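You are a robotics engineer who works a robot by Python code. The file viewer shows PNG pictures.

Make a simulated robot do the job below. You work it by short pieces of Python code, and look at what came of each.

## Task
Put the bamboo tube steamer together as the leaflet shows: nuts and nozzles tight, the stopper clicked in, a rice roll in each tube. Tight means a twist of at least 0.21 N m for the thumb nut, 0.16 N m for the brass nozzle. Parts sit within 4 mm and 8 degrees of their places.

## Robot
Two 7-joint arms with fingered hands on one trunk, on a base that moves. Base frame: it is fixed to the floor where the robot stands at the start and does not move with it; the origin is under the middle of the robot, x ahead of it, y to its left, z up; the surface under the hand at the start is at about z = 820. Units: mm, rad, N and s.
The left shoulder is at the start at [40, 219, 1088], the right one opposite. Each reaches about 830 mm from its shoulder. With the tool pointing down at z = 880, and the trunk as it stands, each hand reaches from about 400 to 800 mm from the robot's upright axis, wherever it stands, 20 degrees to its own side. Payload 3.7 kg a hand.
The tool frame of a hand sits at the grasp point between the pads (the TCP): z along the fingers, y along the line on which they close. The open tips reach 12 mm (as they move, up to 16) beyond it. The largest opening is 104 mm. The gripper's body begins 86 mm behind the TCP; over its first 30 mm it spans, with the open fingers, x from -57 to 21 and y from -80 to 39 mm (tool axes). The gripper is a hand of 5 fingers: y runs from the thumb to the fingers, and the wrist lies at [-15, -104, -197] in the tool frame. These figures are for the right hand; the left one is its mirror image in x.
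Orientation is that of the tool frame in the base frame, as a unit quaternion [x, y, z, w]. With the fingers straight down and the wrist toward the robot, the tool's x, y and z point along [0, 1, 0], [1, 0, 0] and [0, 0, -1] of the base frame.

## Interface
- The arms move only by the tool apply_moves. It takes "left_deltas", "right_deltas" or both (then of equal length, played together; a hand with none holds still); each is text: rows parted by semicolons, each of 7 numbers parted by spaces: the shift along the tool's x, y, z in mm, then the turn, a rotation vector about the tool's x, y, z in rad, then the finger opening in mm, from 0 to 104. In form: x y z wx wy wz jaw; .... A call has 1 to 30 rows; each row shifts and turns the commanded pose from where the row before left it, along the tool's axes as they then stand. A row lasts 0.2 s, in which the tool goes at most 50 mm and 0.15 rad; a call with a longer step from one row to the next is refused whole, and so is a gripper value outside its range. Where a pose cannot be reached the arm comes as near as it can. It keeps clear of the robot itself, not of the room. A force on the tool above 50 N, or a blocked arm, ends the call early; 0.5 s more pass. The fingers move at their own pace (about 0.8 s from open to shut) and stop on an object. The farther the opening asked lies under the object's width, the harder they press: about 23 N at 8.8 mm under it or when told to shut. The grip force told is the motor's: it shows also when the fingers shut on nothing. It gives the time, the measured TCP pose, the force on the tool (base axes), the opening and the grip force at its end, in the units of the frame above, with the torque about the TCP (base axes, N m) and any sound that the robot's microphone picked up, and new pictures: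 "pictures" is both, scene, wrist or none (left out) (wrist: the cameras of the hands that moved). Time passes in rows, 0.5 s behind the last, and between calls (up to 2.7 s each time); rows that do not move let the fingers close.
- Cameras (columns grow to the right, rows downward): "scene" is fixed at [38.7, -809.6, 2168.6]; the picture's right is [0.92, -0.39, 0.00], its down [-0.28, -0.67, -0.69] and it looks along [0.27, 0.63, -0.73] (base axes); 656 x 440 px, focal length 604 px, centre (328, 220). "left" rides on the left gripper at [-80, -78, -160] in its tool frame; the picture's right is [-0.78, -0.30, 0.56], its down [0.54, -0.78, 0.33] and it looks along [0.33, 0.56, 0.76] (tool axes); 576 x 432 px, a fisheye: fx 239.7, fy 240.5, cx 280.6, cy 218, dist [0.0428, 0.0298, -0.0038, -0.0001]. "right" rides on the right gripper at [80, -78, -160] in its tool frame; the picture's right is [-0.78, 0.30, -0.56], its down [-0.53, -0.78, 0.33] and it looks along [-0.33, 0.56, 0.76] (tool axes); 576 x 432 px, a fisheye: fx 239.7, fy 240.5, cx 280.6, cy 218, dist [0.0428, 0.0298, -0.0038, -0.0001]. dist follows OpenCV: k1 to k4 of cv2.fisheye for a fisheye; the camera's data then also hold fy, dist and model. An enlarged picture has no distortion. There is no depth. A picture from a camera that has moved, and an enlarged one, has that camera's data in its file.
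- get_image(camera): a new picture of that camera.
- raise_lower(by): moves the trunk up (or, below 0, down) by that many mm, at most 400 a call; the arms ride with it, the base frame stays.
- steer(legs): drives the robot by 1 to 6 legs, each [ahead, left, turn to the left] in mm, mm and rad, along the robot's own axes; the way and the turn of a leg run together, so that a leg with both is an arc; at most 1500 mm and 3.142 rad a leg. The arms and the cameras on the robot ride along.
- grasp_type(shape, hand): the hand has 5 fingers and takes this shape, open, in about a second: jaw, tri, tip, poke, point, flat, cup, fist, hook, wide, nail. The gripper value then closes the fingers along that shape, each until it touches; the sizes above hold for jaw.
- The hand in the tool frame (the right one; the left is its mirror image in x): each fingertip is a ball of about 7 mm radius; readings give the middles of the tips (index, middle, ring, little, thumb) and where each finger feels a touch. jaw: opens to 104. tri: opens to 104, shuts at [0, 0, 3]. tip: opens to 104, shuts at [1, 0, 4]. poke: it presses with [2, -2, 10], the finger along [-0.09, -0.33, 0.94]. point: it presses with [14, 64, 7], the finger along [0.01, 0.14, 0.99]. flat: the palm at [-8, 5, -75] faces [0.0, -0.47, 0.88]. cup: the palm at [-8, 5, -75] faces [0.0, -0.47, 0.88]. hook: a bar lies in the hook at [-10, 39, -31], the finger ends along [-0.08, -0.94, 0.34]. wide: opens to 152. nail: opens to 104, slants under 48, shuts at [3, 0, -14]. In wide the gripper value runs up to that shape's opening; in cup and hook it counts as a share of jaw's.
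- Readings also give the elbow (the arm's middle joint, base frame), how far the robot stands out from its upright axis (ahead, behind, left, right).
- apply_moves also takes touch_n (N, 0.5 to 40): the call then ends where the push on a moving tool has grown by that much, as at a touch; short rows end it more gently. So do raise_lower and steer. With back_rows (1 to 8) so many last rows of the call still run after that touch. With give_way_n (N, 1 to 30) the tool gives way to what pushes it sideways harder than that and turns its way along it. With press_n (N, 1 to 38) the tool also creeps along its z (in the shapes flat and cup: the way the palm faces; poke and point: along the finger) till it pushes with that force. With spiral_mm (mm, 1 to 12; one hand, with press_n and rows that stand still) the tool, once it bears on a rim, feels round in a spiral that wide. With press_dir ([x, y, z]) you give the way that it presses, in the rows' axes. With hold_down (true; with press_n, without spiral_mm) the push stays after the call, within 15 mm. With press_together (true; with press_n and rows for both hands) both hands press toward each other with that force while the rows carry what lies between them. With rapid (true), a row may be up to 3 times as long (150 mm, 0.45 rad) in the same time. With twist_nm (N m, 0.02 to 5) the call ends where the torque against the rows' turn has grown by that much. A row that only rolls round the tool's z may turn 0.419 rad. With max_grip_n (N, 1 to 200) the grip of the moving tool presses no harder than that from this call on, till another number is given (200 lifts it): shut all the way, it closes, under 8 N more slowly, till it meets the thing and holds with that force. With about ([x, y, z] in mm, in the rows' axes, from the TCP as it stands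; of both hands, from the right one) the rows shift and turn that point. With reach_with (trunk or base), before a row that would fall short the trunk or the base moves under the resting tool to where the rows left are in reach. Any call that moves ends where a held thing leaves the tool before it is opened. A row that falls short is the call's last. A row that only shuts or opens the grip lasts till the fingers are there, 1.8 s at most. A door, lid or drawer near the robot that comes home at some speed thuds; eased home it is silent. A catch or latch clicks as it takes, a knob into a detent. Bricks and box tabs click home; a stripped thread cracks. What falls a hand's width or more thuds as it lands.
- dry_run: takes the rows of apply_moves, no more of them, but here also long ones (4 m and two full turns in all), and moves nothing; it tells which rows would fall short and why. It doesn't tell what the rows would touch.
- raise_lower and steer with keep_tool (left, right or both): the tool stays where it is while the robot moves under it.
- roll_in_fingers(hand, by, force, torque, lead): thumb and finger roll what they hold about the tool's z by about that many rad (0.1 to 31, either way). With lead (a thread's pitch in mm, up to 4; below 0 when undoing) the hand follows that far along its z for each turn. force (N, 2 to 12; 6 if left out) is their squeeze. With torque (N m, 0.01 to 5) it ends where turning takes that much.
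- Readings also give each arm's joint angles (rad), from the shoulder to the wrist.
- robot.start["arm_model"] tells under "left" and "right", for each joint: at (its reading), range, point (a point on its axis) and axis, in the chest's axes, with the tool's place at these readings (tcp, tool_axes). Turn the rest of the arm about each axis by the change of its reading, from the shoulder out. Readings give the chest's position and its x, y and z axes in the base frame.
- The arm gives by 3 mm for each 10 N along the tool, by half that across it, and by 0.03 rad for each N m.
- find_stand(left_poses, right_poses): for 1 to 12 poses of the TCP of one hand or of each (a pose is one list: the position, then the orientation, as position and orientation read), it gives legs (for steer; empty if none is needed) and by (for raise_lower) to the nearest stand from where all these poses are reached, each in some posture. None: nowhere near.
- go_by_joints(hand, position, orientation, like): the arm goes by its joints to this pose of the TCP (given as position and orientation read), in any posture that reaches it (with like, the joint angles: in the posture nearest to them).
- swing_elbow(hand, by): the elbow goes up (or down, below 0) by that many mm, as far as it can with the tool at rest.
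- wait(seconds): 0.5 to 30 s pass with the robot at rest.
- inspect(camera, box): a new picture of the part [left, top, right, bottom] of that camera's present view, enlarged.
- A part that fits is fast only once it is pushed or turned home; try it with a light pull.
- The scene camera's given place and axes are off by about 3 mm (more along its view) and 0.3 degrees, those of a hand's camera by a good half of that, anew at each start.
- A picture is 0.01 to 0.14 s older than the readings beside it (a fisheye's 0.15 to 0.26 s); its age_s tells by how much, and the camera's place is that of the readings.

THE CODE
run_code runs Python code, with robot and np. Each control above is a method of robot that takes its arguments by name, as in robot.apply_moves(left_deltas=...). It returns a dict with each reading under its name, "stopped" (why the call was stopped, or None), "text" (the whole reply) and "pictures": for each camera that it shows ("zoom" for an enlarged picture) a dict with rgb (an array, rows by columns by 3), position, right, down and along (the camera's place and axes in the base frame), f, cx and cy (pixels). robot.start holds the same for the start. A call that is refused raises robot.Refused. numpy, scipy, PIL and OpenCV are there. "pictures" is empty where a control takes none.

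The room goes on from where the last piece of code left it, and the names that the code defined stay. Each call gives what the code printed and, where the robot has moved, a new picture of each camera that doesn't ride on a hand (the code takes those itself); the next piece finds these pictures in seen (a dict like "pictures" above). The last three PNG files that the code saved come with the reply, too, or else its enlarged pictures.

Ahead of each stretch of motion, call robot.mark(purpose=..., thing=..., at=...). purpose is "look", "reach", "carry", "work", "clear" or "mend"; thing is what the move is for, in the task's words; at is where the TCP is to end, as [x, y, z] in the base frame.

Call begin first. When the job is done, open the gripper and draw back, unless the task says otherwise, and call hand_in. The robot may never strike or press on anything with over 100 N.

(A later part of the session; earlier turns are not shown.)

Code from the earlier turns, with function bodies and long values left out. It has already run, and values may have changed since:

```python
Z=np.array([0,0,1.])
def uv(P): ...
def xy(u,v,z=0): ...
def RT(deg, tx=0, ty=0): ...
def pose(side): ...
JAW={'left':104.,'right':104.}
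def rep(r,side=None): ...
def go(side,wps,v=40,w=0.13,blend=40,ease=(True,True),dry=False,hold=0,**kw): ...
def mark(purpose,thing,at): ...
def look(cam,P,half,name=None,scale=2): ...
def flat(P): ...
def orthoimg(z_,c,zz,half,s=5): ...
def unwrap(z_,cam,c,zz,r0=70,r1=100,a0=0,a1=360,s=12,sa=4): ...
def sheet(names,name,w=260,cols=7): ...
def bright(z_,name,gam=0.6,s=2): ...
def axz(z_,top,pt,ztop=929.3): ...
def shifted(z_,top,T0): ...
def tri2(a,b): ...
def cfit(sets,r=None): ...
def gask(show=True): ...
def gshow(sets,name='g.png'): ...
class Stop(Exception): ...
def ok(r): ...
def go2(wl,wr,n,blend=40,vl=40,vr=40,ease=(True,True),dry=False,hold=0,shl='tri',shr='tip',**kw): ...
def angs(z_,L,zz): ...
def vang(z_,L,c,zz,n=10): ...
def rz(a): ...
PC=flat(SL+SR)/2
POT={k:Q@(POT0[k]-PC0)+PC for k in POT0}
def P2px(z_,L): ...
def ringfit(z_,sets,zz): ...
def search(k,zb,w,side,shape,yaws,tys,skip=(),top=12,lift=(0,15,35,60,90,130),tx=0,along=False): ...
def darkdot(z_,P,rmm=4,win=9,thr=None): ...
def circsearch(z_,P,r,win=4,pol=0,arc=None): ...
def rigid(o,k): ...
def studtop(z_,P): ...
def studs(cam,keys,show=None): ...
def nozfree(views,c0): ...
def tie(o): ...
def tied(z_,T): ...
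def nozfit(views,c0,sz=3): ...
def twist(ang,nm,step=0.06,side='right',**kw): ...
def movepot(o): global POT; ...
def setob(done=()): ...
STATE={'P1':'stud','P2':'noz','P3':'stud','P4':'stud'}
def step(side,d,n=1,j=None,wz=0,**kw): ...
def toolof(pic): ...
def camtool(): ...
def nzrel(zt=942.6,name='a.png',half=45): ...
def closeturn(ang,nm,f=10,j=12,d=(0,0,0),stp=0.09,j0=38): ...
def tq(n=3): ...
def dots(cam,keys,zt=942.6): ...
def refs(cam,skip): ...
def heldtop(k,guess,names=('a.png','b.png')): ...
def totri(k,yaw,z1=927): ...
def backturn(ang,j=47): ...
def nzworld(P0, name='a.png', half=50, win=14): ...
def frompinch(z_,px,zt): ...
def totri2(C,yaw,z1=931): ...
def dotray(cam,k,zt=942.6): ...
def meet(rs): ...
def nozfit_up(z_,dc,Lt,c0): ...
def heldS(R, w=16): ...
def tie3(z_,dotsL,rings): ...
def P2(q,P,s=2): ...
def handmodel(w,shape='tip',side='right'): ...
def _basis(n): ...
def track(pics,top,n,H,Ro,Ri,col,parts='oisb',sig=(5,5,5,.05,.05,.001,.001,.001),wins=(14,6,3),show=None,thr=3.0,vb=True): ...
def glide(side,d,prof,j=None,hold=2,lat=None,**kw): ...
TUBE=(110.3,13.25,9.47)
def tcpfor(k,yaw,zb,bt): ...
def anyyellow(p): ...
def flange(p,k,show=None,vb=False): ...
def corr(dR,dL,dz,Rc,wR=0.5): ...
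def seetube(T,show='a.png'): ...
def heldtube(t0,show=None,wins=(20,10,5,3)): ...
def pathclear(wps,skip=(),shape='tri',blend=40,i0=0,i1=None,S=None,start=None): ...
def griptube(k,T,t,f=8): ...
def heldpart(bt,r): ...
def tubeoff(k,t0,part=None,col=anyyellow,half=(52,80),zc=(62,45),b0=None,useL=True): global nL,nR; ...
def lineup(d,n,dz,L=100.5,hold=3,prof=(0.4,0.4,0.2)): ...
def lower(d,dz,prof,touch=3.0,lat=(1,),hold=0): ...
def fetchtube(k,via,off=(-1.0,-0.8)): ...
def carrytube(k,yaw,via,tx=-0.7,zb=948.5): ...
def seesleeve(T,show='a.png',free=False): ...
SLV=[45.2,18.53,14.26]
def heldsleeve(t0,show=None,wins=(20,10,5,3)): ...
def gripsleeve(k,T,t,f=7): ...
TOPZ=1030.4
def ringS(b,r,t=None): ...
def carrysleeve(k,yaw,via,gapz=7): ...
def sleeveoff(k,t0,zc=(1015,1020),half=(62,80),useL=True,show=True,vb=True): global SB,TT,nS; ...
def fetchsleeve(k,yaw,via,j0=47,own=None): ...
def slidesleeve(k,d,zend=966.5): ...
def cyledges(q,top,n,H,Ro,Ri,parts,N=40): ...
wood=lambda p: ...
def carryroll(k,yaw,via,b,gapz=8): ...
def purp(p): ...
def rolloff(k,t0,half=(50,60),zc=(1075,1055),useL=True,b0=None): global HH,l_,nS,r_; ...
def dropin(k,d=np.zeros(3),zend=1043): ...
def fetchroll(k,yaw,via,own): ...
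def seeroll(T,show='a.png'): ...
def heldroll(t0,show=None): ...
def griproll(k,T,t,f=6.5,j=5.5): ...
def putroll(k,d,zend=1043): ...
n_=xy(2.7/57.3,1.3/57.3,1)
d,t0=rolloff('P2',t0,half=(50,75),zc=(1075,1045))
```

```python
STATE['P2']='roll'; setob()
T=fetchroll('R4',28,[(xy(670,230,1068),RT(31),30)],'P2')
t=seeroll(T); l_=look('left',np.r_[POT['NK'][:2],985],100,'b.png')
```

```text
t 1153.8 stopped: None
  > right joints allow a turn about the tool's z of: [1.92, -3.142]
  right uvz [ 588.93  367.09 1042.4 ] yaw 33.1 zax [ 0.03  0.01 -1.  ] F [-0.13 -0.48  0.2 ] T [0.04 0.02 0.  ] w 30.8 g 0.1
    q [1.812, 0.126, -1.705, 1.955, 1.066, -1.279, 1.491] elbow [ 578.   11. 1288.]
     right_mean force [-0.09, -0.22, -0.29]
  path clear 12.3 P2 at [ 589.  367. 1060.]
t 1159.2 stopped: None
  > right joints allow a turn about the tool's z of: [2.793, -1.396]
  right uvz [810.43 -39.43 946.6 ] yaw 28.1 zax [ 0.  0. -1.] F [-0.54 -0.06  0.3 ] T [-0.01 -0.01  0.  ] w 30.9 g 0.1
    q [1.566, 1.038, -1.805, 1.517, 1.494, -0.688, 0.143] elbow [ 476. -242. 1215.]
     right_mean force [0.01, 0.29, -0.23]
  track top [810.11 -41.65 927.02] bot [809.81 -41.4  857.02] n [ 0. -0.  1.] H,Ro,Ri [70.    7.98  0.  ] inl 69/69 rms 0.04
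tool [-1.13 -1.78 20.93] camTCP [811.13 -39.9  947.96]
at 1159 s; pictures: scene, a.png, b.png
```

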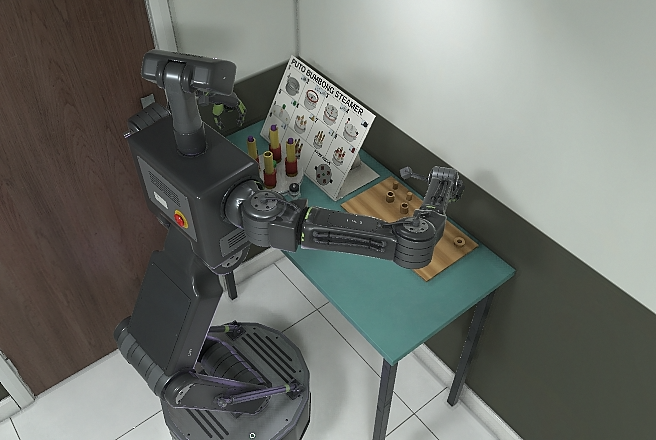

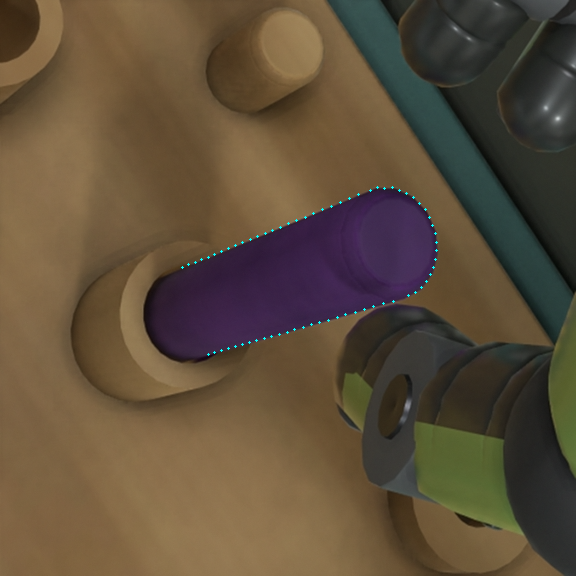

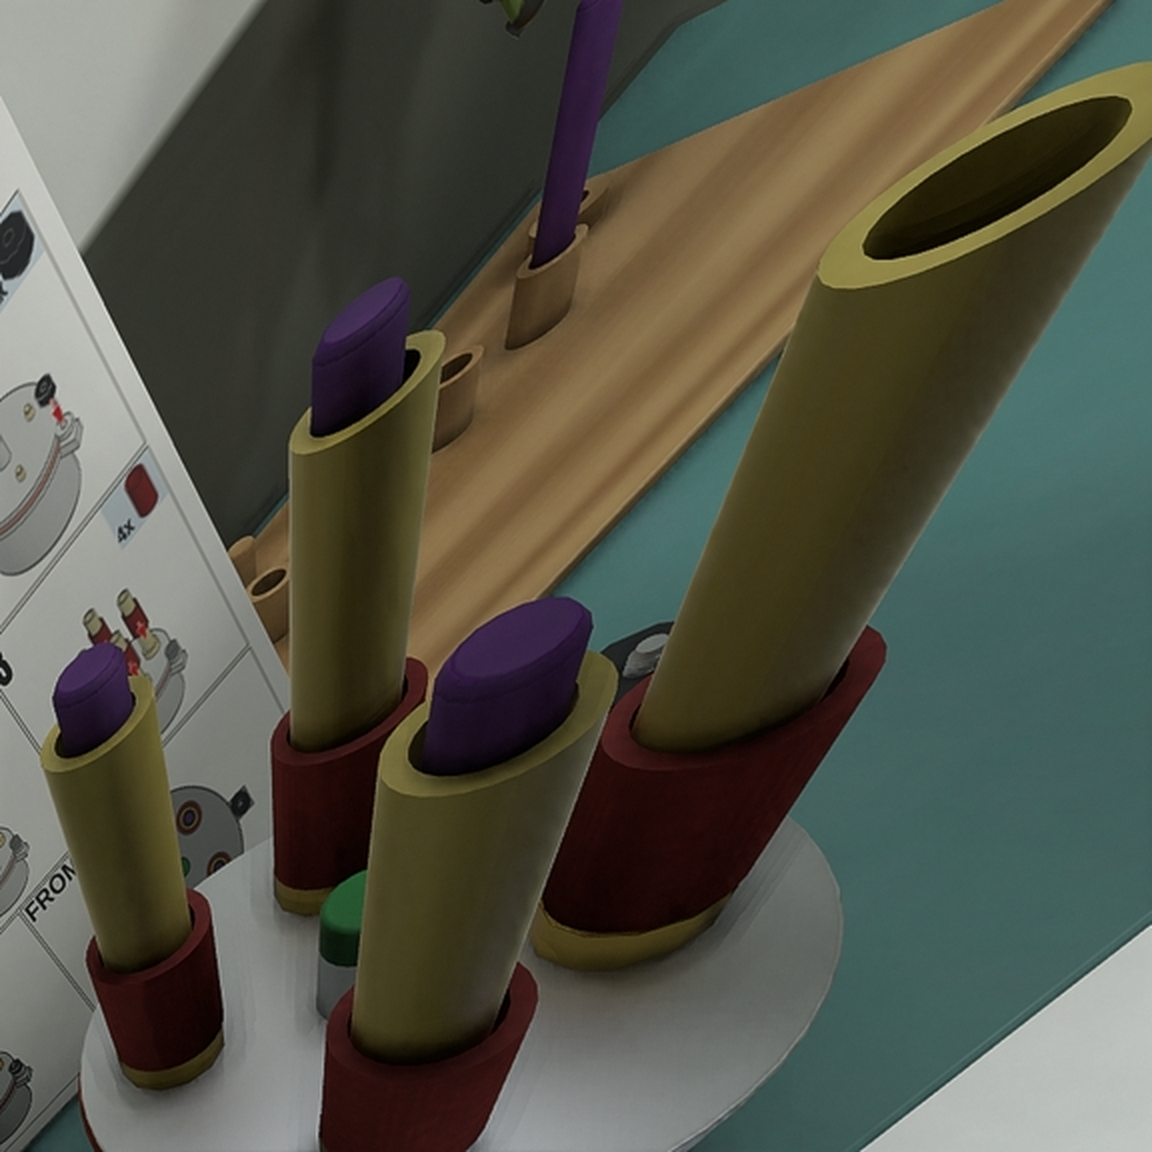

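```python
t0,bt=griproll('R4',T,t+np.array([0,0.2,-0.5]))
```

```text
t 1160.5 stopped: None
  > right joints allow a turn about the tool's z of: [2.793, -1.396]
  right uvz [808.09 -40.76 922.6 ] yaw 28.1 zax [ 0.  0. -1.] F [-0.37 -1.35  0.1 ] T [-0.01  0.   -0.01] w 30.9 g 0.0
    q [1.511, 1.031, -1.81, 1.496, 1.473, -0.634, 0.141] elbow [ 475. -244. 1206.]
     right_mean force [-0.31, 0.23, -0.19]
  track top [809.59 -41.76 927.02] bot [809.51 -41.55 857.02] n [ 0. -0.  1.] H,Ro,Ri [70.    7.88  0.  ] inl 69/69 rms 0.04
tool [-0.03 -0.16 -5.9 ] camTCP [809.71 -41.64 921.11]
t 1161.8 stopped: None
  > right joints allow a turn about the tool's z of: [2.793, -1.396]
  right uvz [808.12 -40.66 922.7 ] yaw 28.1 zax [-0.  0. -1.] F [-0.4   0.42  0.3 ] T [ 0.01 -0.03  0.  ] w 9.1 g 4.4
    q [1.511, 1.031, -1.81, 1.497, 1.473, -0.634, 0.141] elbow [ 475. -244. 1206.]
     right_mean force [0.16, -0.04, 0.09]
     right_touch [[5.3, 4.5, 3.8], [-4.6, 7.7, 3.5], None, None, [-1.4, -5.9, 2.6]]
[[8.7, 9.3, 4.1], [-9.2, 11.2, 4.5], [-24.6, -6.4, -60.6], [-35.7, -8.6, -66.8], [-0.4, -11.7, 2.4]] None
  track top [809.72 -41.72 927.13] bot [808.69 -42.18 857.14] n [0.01 0.01 1.  ] H,Ro,Ri [70.    7.62  0.  ] inl 47/55 rms 0.10
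tool top [-0.08 -0.08 -5.91] bottom [-0.35 -1.83 92.08]
at 1162 s; pictures: scene, a.png
```

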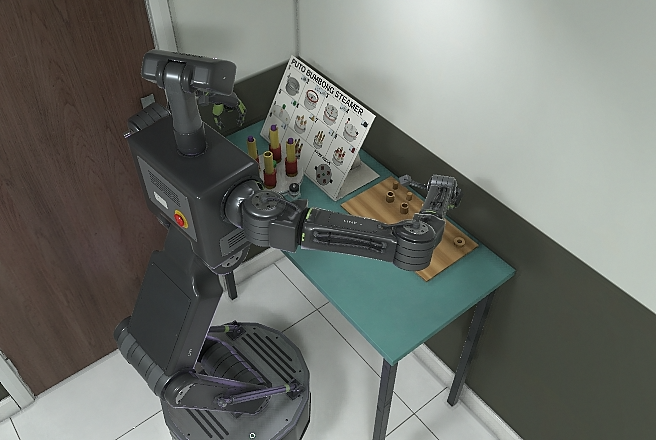

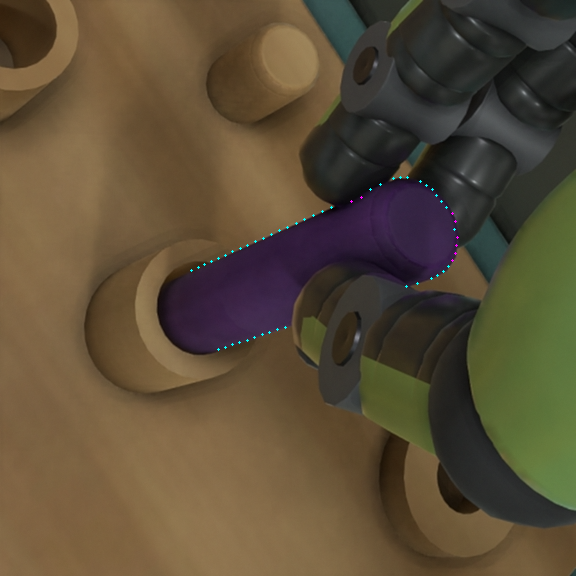

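```python
t0=np.array([0,-0.2,-5.1])
carryroll('P3',42,[(xy(555,275,1147),RT(39))],(0,-1,93.6),gapz=7.5)
```

```text
path clear 49.0 wall at [808. -41. 926.]
  path clear 16.9 cupR4 at [806. -40. 964.]
  gap 158.99548332374707
t 1168.4 stopped: None
  > right joints allow a turn about the tool's z of: [1.396, -3.142]
  right uvz [ 512.24  360.93 1130.5 ] yaw 41.8 zax [ 0.  0. -1.] F [-0.5   0.45  0.  ] T [0.01 0.02 0.01] w 7.0 g 2.9
    q [2.079, 0.134, -1.567, 2.075, 1.393, -1.253, 1.443] elbow [ 547.    5. 1372.]
     right_mean force [-0.26, -0.13, -0.46]
     right_touch [[5.3, 4.5, 4.0], [-4.7, 6.1, 3.6], None, None, [-0.6, -7.2, 3.3]]
at 1168 s; pictures: scene
```

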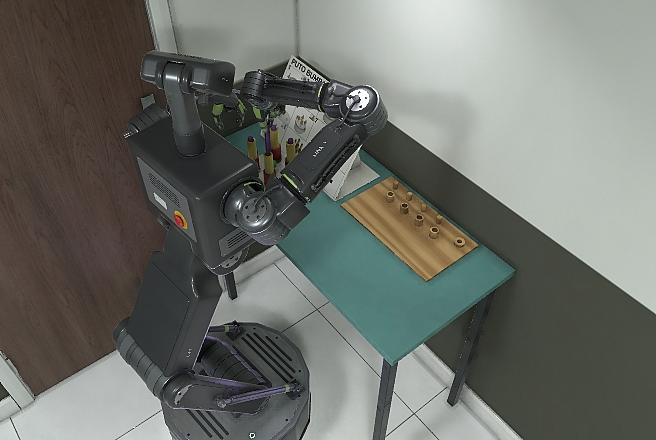

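```python
try: d,t0=rolloff('P3',t0,half=(50,75),zc=(1075,1035))
except Exception as e:
    print('left failed',e); d,t0=rolloff('P3',t0,half=(50,75),zc=(1075,1035),useL=False)
```

```text
track top [ 513.02  362.55 1135.53] bot [ 513.25  364.54 1038.56] n [-0.   -0.02  1.  ] H,Ro,Ri [96.99  7.7   0.  ] inl 73/83 rms 0.12
  right only [4.65 1.94 8.16] [-0.1 -1.2]
  track top [ 508.15  365.23 1078.22] bot [ 513.38  362.42 1038.67] n [-0.13  0.07  0.99] H,Ro,Ri [40.    7.03  0.  ] inl 18/21 rms 0.09
  meet err 0.09 len 95.9
  => offset [4.05 1.95 9.27] lean [ 0.2 -1.2] tool top [-0.94 -0.07 -5.1 ]
at 1168 s; pictures: a.png, b.png
```

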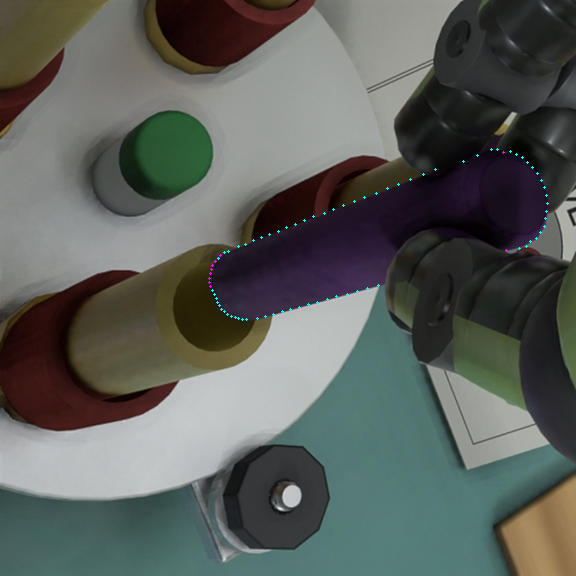

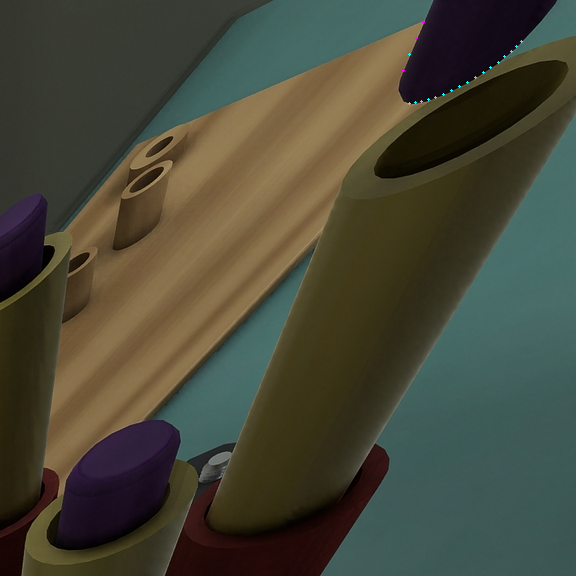

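```python
d[:2]=xy(4.3,1.95,0)[:2]
lineup(d*0.92,0.6*nS+0.4*Z,4.8,L=93,prof=(0.35,0.4,0.25))
d,t0=rolloff('P3',t0,half=(50,75),zc=(1075,1035))
```

```text
t 1169.7 stopped: None
  > right joints allow a turn about the tool's z of: [1.396, -3.142]
  right uvz [ 507.18  360.25 1125.4 ] yaw 41.7 zax [ 0.   -0.01 -1.  ] F [-0.88 -0.17  0.5 ] T [-0.05 -0.04 -0.01] w 7.0 g 3.5
    q [2.079, 0.122, -1.573, 2.084, 1.389, -1.262, 1.459] elbow [ 546.   13. 1368.]
     right_mean force [-0.19, 0.32, -0.33]
     right_touch [[4.9, 4.4, 3.7], [-4.7, 5.3, 4.8], None, None, [-0.9, -7.1, 2.7]]
  track top [ 508.47  359.9  1130.1 ] bot [ 508.83  360.81 1033.12] n [-0.   -0.01  1.  ] H,Ro,Ri [96.99  7.7   0.  ] inl 71/82 rms 0.11
  right only [ 0.23 -1.79  2.72] [-0.2 -0.5]
  track top [ 506.45  360.89 1072.91] bot [ 507.    361.31 1032.91] n [-0.01 -0.01  1.  ] H,Ro,Ri [40.    5.42  0.  ] inl 16/20 rms 0.09
  meet err 0.84 len 97.2
  => offset [-0.6  -1.89  2.52] lean [ 0.3 -0.5] tool top [-0.94  0.03 -5.1 ]
at 1170 s; pictures: scene, a.png, b.png
```

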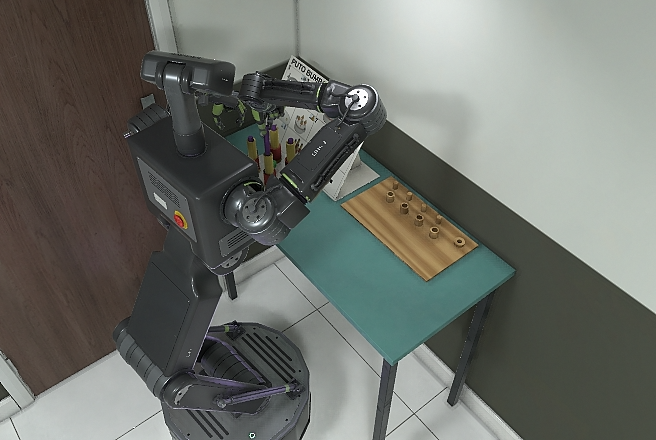

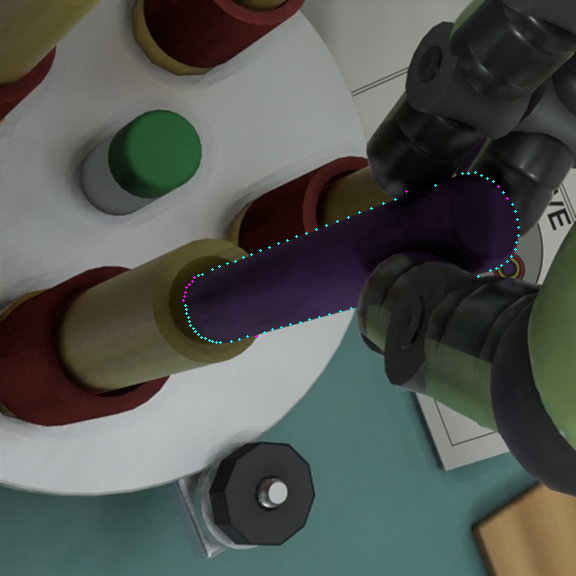

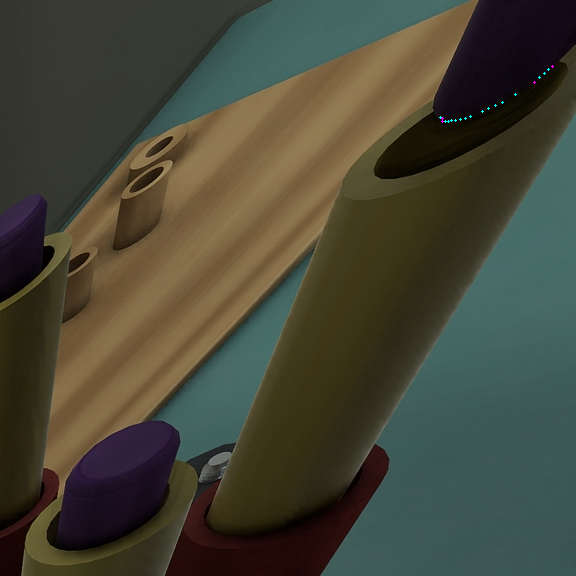

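```python
d[:2]=xy(-0.2,-1.8,0)[:2]
lineup(d*0.8,Z,0.0,L=93,prof=(0.6,0.4),hold=2)
d,t0=rolloff('P3',t0,half=(50,75),zc=(1075,1035))
```

```text
t 1170.6 stopped: None
  > right joints allow a turn about the tool's z of: [1.396, -3.142]
  right uvz [ 507.78  362.06 1127.4 ] yaw 41.7 zax [ 0.   -0.01 -1.  ] F [-0.6   0.48 -0.5 ] T [-0.03 -0.02  0.  ] w 7.0 g 3.6
    q [2.077, 0.117, -1.574, 2.079, 1.389, -1.262, 1.459] elbow [ 551.   14. 1368.]
     right_mean force [-0.27, 0.0, -0.45]
     right_touch [[4.6, 5.4, 4.2], [-4.9, 5.9, 4.0], None, None, [-0.8, -7.2, 2.3]]
  track top [ 507.98  361.7  1131.1 ] bot [ 508.56  362.74 1034.11] n [-0.01 -0.01  1.  ] H,Ro,Ri [96.99  7.7   0.  ] inl 71/81 rms 0.12
  right only [-0.04  0.14  3.71] [-0.3 -0.6]
  track top [ 507.83  363.76 1073.63] bot [ 507.53  364.1  1033.64] n [ 0.01 -0.01  1.  ] H,Ro,Ri [40.    6.69  0.  ] inl 16/20 rms 0.11
  meet err 0.48 len 98.0
  => offset [-0.1   0.05  2.7 ] lean [-0.3 -0.6] tool top [-0.97 -0.07 -5.1 ]
at 1171 s; pictures: scene, a.png, b.png
```

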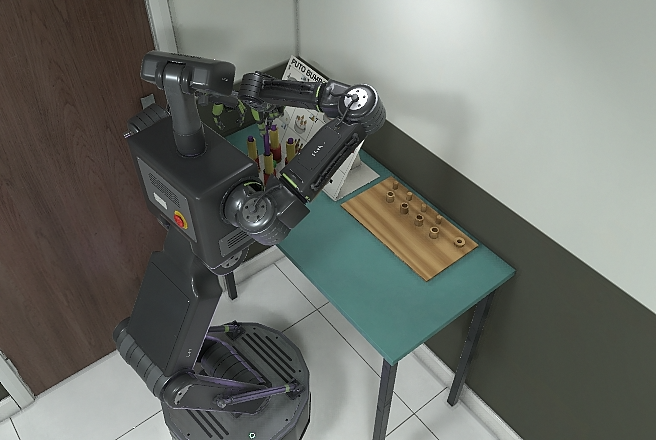

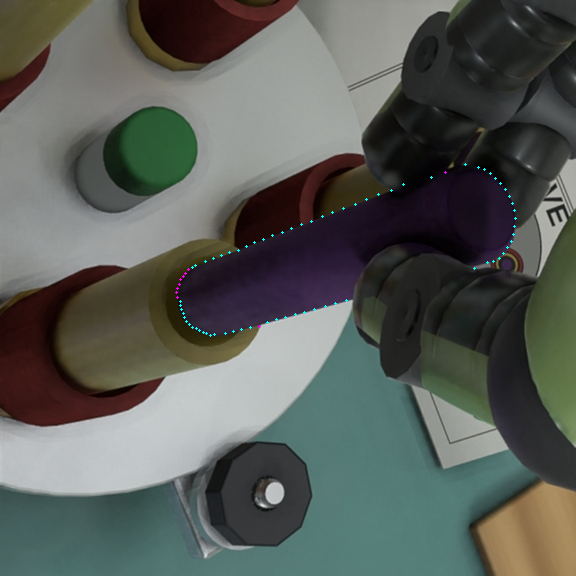

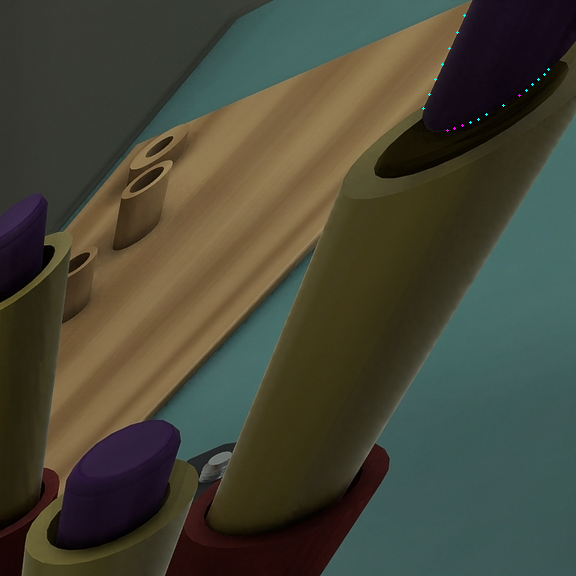

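```python
mark('carry','rice roll',np.r_[POT['P3'][:2],1043])
r=putroll('P3',np.zeros(3),zend=1043.5)
```

```text
t 1176.2 stopped: None
  > right joints allow a turn about the tool's z of: [1.571, -3.491]
  right uvz [ 507.97  363.14 1041.5 ] yaw 41.7 zax [ 0.   -0.01 -1.  ] F [-1.01  0.48  1.4 ] T [ 0.03 -0.02 -0.03] w 7.0 g 3.6
    q [1.939, 0.063, -1.749, 2.145, 1.126, -1.215, 1.62] elbow [ 565.   31. 1329.]
     right_touch [[6.0, 7.3, 7.3], [-7.4, 7.5, 5.0], None, None, [-0.7, -6.7, 2.5]]
at 1176 s; pictures: scene, a.png, b.png
```

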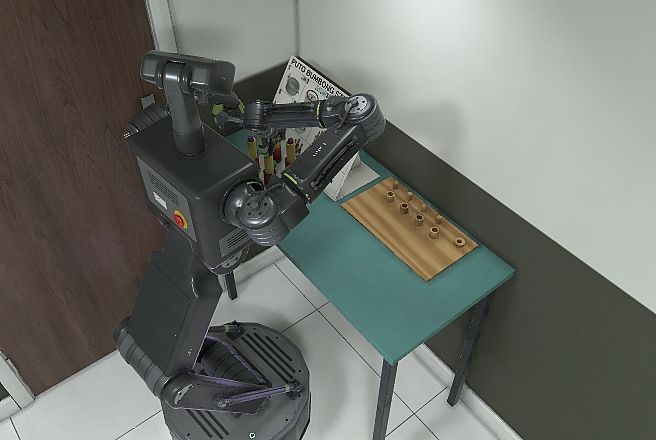

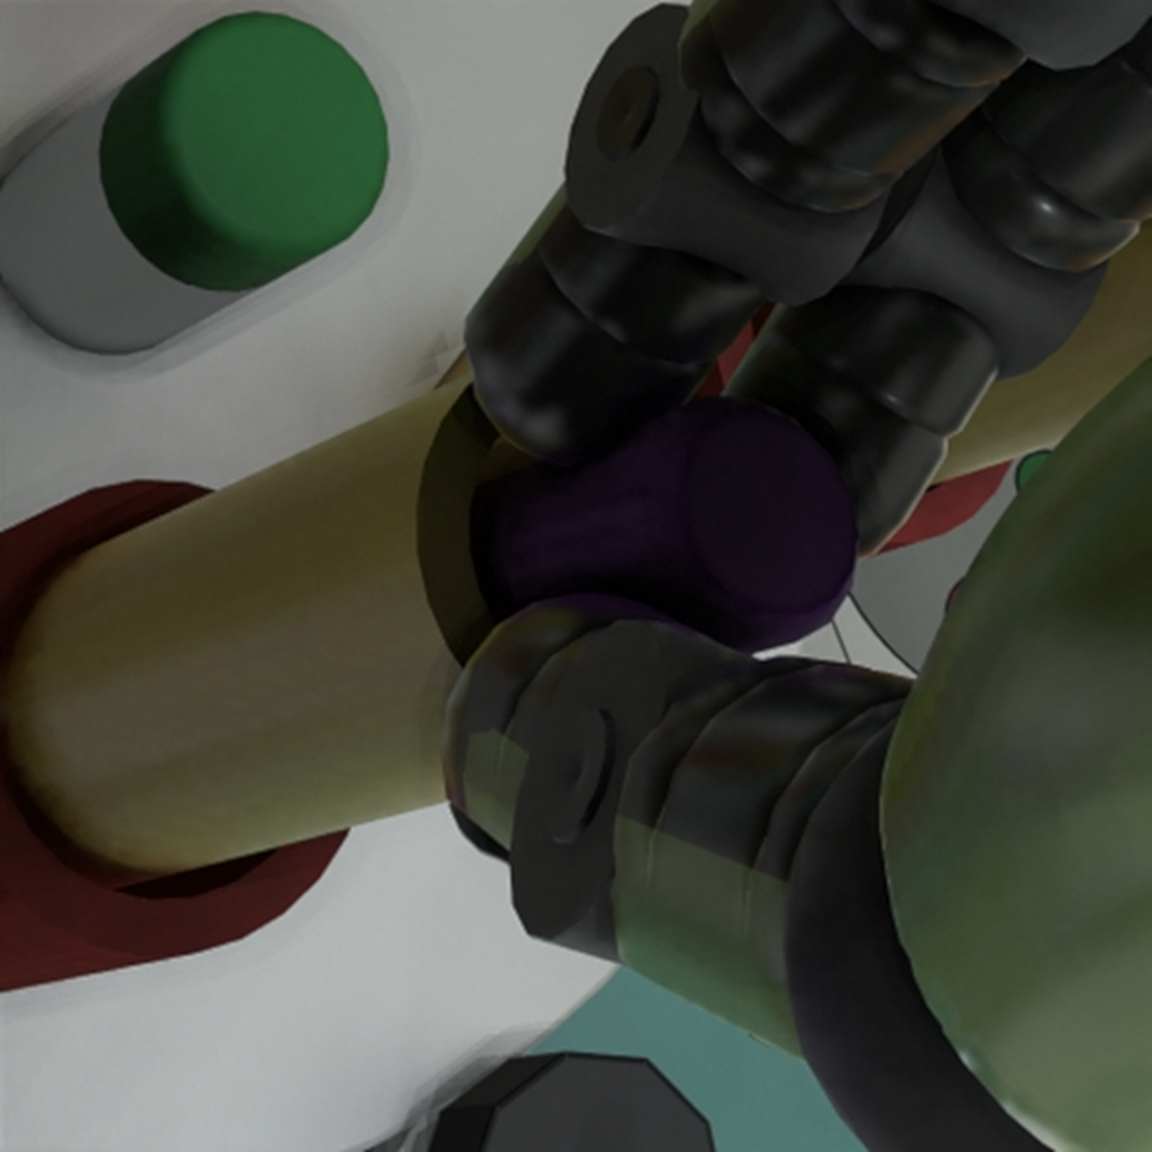

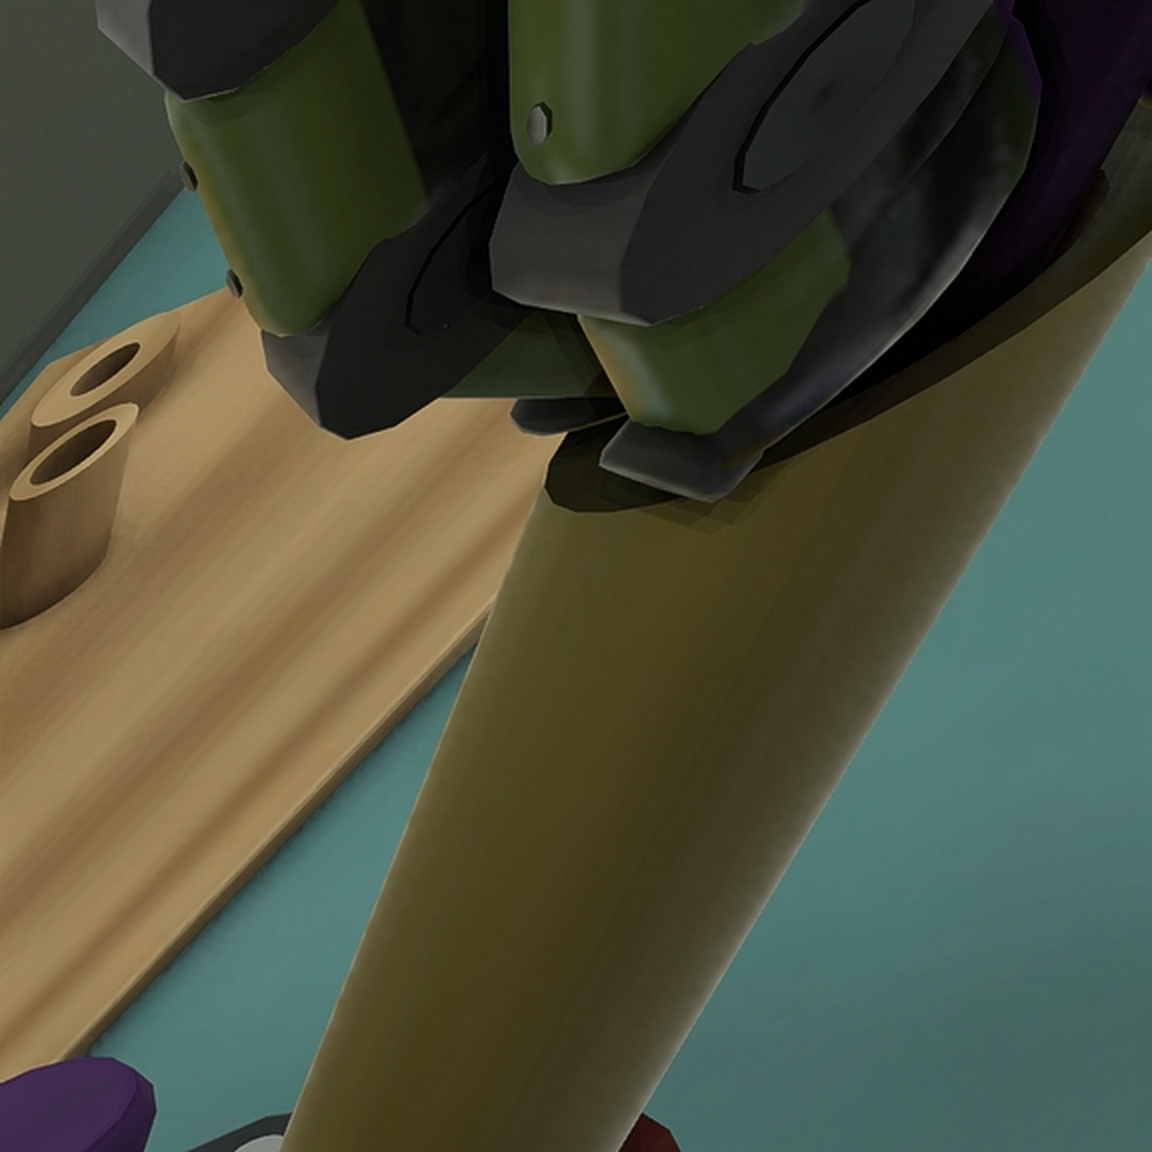

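```python
STATE['P3']='roll'; setob()
p,R=pose('right'); E=xy(555,205,1085); mark('clear','rice roll',E)
r=robot.apply_moves(right_deltas='0 0 -2 0 0 0 5.5;0 0 0 0 0 0 30'); JAW['right']=30; ok(rep(r,'right'))
p,R=pose('right'); wps=[(np.r_[p[:2],1082],R,32),(E,RT(55),60)]
c=pathclear(wps,(),'tri',22,i0=2); assert c>3
r=ok(go('right',wps,v=[14,30],w=0.12,blend=22,hold=3))
```

```text
t 1177.9 stopped: None
  > right joints allow a turn about the tool's z of: [1.571, -3.491]
  right uvz [ 507.33  362.7  1043.2 ] yaw 41.7 zax [ 0.   -0.01 -1.  ] F [-0.06  0.54 -0.1 ] T [0.01 0.01 0.02] w 29.6 g 0.0
    q [1.943, 0.065, -1.744, 2.145, 1.133, -1.216, 1.618] elbow [ 565.   29. 1328.]
  path clear 12.8 P3 at [ 507.  363. 1061.]
t 1180.6 stopped: None
  > right joints allow a turn about the tool's z of: [2.967, -3.665]
  right uvz [ 554.51  204.49 1087.2 ] yaw 55.3 zax [ 0. -0. -1.] F [ 0.07 -0.12 -0.8 ] T [ 0.01 -0.   -0.01] w 59.3 g 0.1
    q [1.979, 0.78, -1.717, 2.37, 1.395, -0.998, 0.862] elbow [ 512. -184. 1309.]
     right_mean force [-0.49, -0.24, 0.01]
at 1181 s; pictures: scene
```

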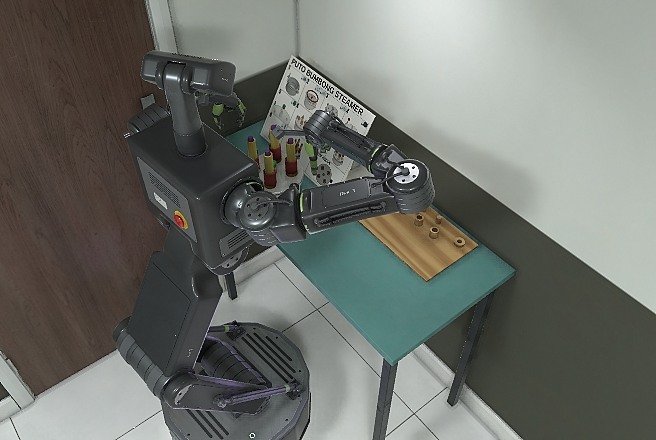

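```python
C_=np.r_[POT['NK'][:2],950]
r_=look('right',C_,135,'a.png'); l_=look('left',np.r_[POT['NK'][:2],960],135,'b.png'); s_=look('scene',C_,170,'c.png')
```

```text
at 1181 s; pictures: a.png, b.png, c.png
```

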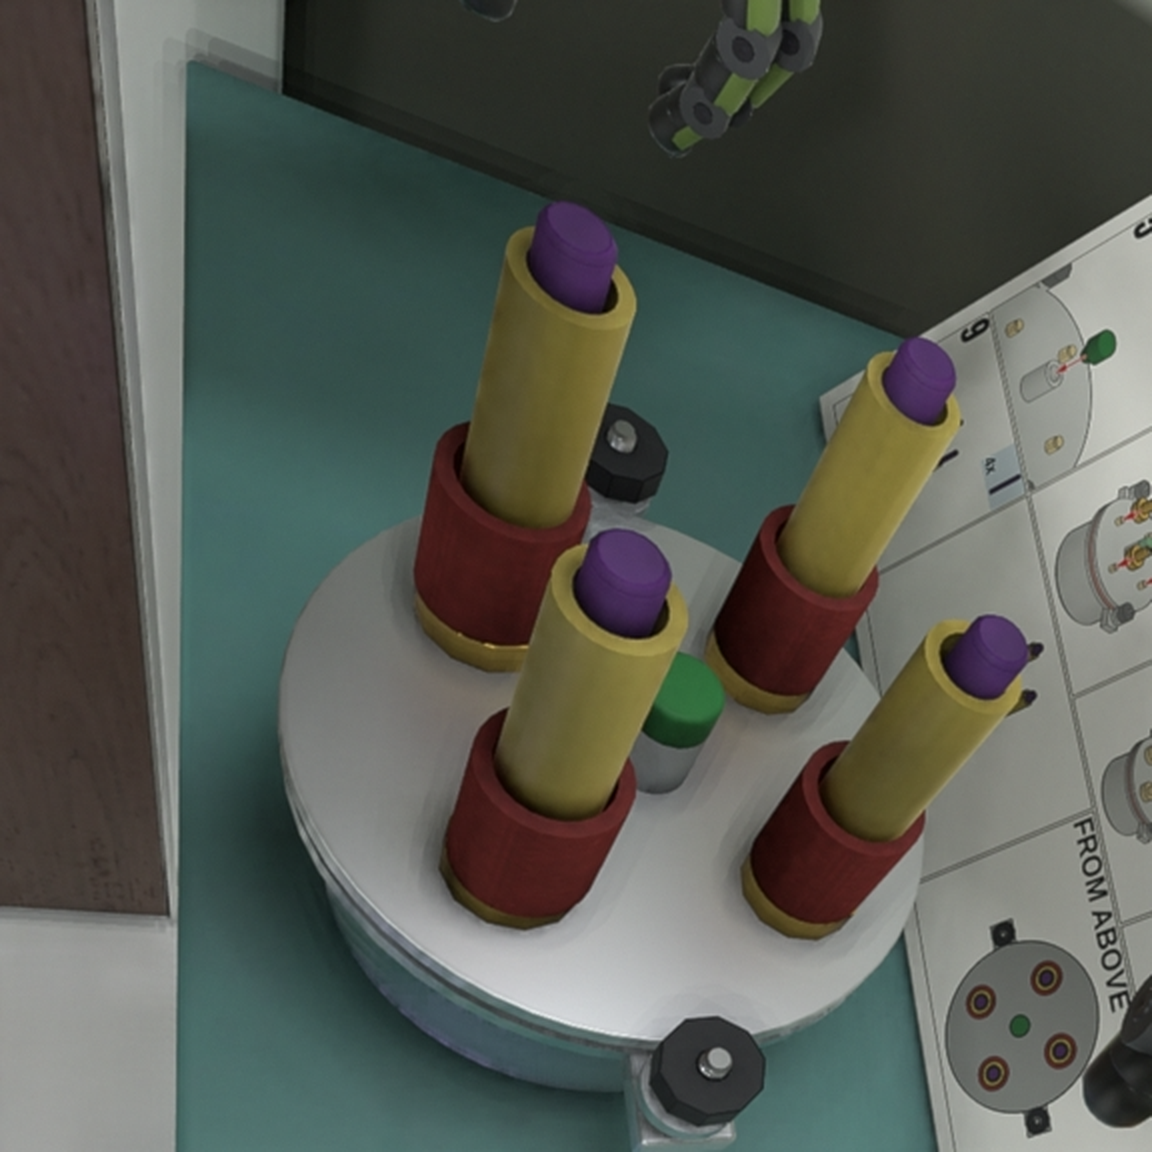

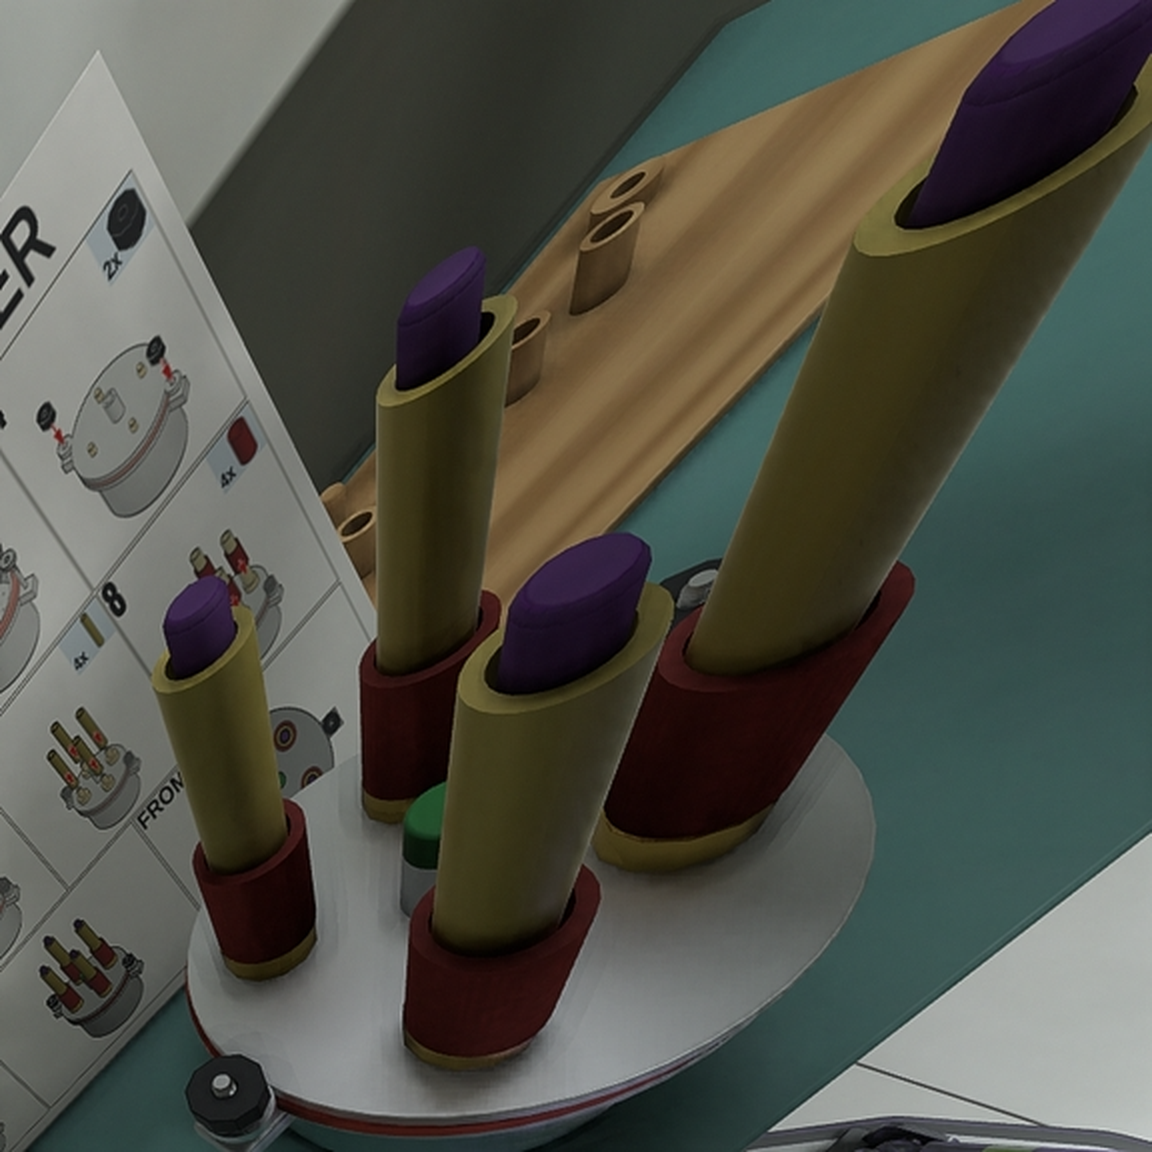

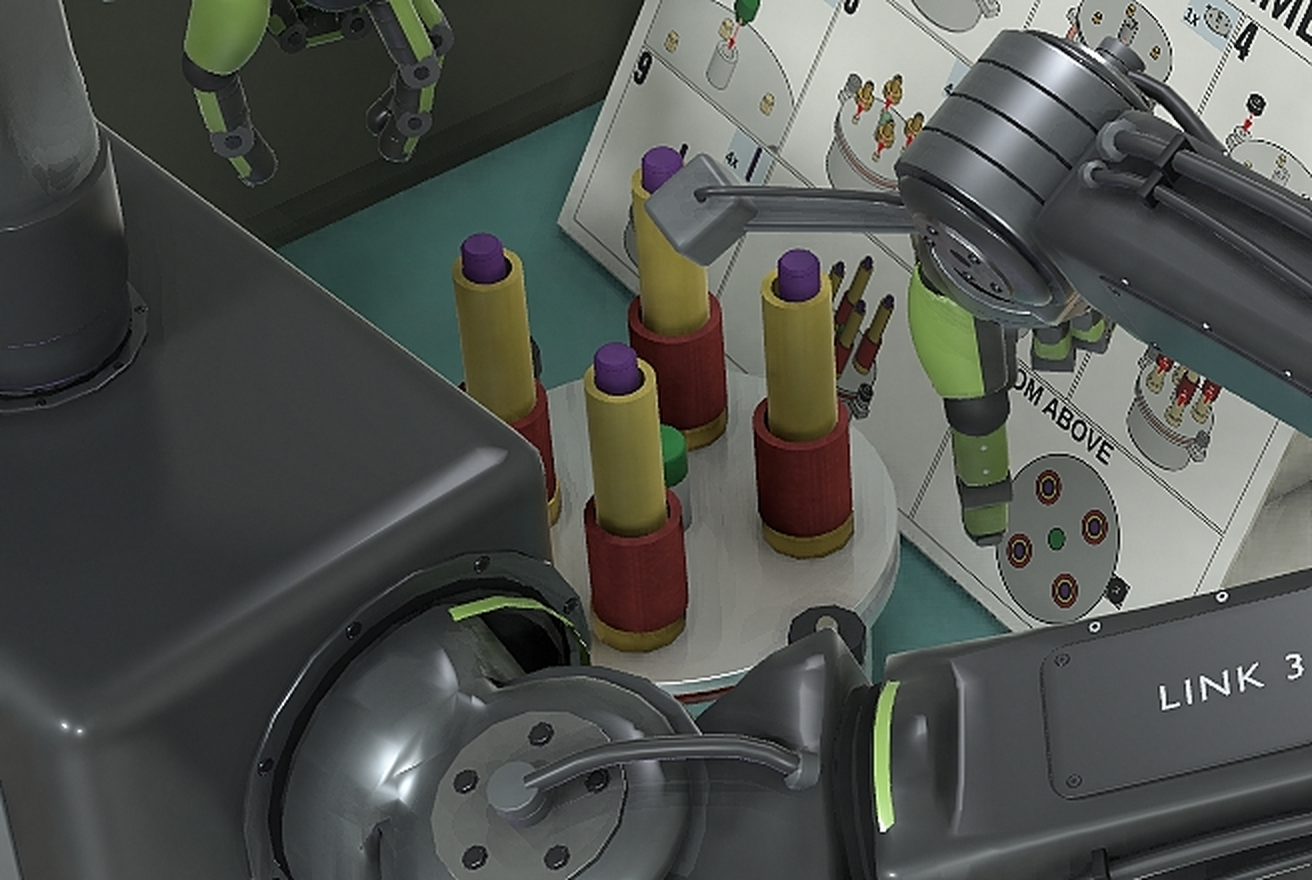

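```python
for k in('P1','P2','P3','P4'):
    S_=np.r_[POT[k][:2],0]; pr=look('right',S_+Z*985,75); pl=look('left',S_+Z*985,80); print(k)
    Pp=[]
    for p_ in(pr,pl):
        f,_,_=track([p_],S_+Z*965.3,Z,*SLV,'red',parts='osbn',sig=(4,4,.001,.001,.001,.001,.001,.001),wins=(18,9,5,3),vb=False)
        q=dict(p_); q['position']=np.array(p_['position'],float)+(S_+Z*965.3-f); Pp.append(q)
    track(Pp,S_+Z*TOPZ,Z,60,TUBE[1],TUBE[2],anyyellow,parts='osn',sig=(4,4,3,.03,.03,.001,.001,.001),wins=(18,9,5,3))
    track(Pp,S_+Z*1041,Z,8,7.6,None,purp,parts='osn',sig=(4,4,4,.001,.001,.001,.3,.001),wins=(22,12,6,3))
```

```text
P1
  track top [ 588.8   447.44 1030.48] bot [588.71 447.76 970.49] n [ 0.   -0.01  1.  ] H,Ro,Ri [60.   13.25  9.47] inl 101/119 rms 0.14
  track top [ 587.79  447.35 1041.  ] bot [ 587.79  447.36 1033.  ] n [-0. -0.  1.] H,Ro,Ri [8.   7.96 0.  ] inl 100/130 rms 0.11
P2
  track top [ 591.95  364.58 1030.47] bot [592.09 365.04 970.47] n [-0.   -0.01  1.  ] H,Ro,Ri [60.   13.25  9.47] inl 88/116 rms 0.15
  track top [ 593.46  364.53 1040.8 ] bot [ 593.46  364.53 1032.8 ] n [-0. -0.  1.] H,Ro,Ri [8.   7.96 0.  ] inl 109/124 rms 0.11
P3
  track top [ 508.46  362.72 1030.45] bot [508.52 363.43 970.46] n [-0.   -0.01  1.  ] H,Ro,Ri [60.   13.25  9.47] inl 72/109 rms 0.10
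  track top [ 508.03  363.66 1040.47] bot [ 508.03  363.66 1032.47] n [-0. -0.  1.] H,Ro,Ri [8.   7.93 0.  ] inl 83/98 rms 0.09
P4
  track top [ 506.7   444.04 1030.34] bot [506.67 444.46 970.35] n [ 0.   -0.01  1.  ] H,Ro,Ri [60.   13.25  9.47] inl 109/120 rms 0.13
  track top [ 505.81  444.47 1041.1 ] bot [ 505.81  444.47 1033.1 ] n [-0.  0.  1.] H,Ro,Ri [8. 8. 0.] inl 113/135 rms 0.11
at 1181 s; pictures: 2044_zoom.png, 2046_zoom.png, 2048_zoom.png
```

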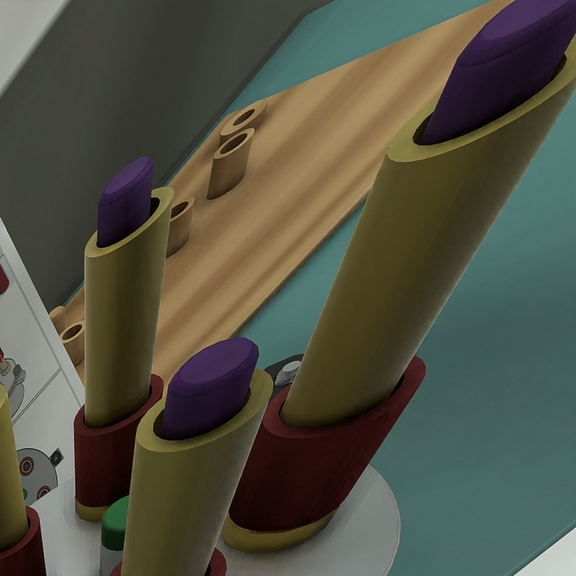

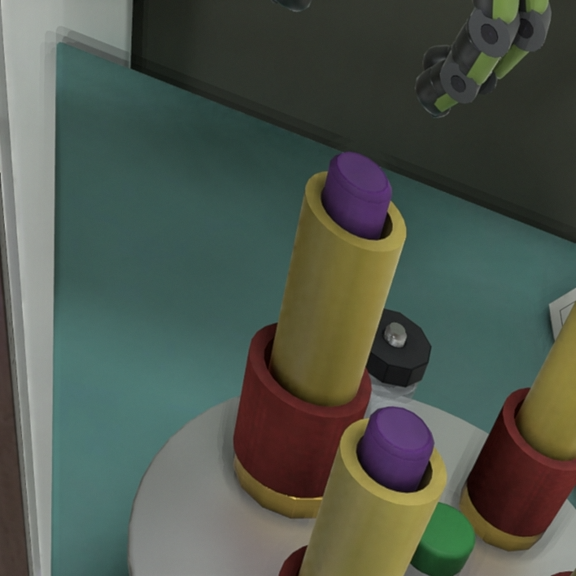

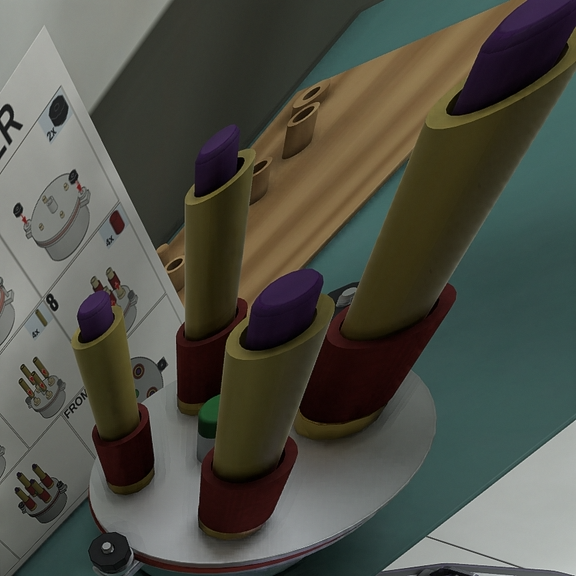

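```python
c=np.mean([POT[k] for k in('P1','P2','P3','P4')],0); c[2]=0; print(uv(c), uv(PC))
a=look('left',c+xy(-35,82,902),42,'a.png'); b=look('left',c+xy(62,62,902),42,'b.png'); m=look('right',c+xy(-60,-65,902),50,'c.png')
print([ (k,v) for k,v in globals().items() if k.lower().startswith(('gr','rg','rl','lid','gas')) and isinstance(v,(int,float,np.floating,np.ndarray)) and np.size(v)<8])
```

```text
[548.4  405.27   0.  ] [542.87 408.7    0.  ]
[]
at 1181 s; pictures: a.png, b.png, c.png
```

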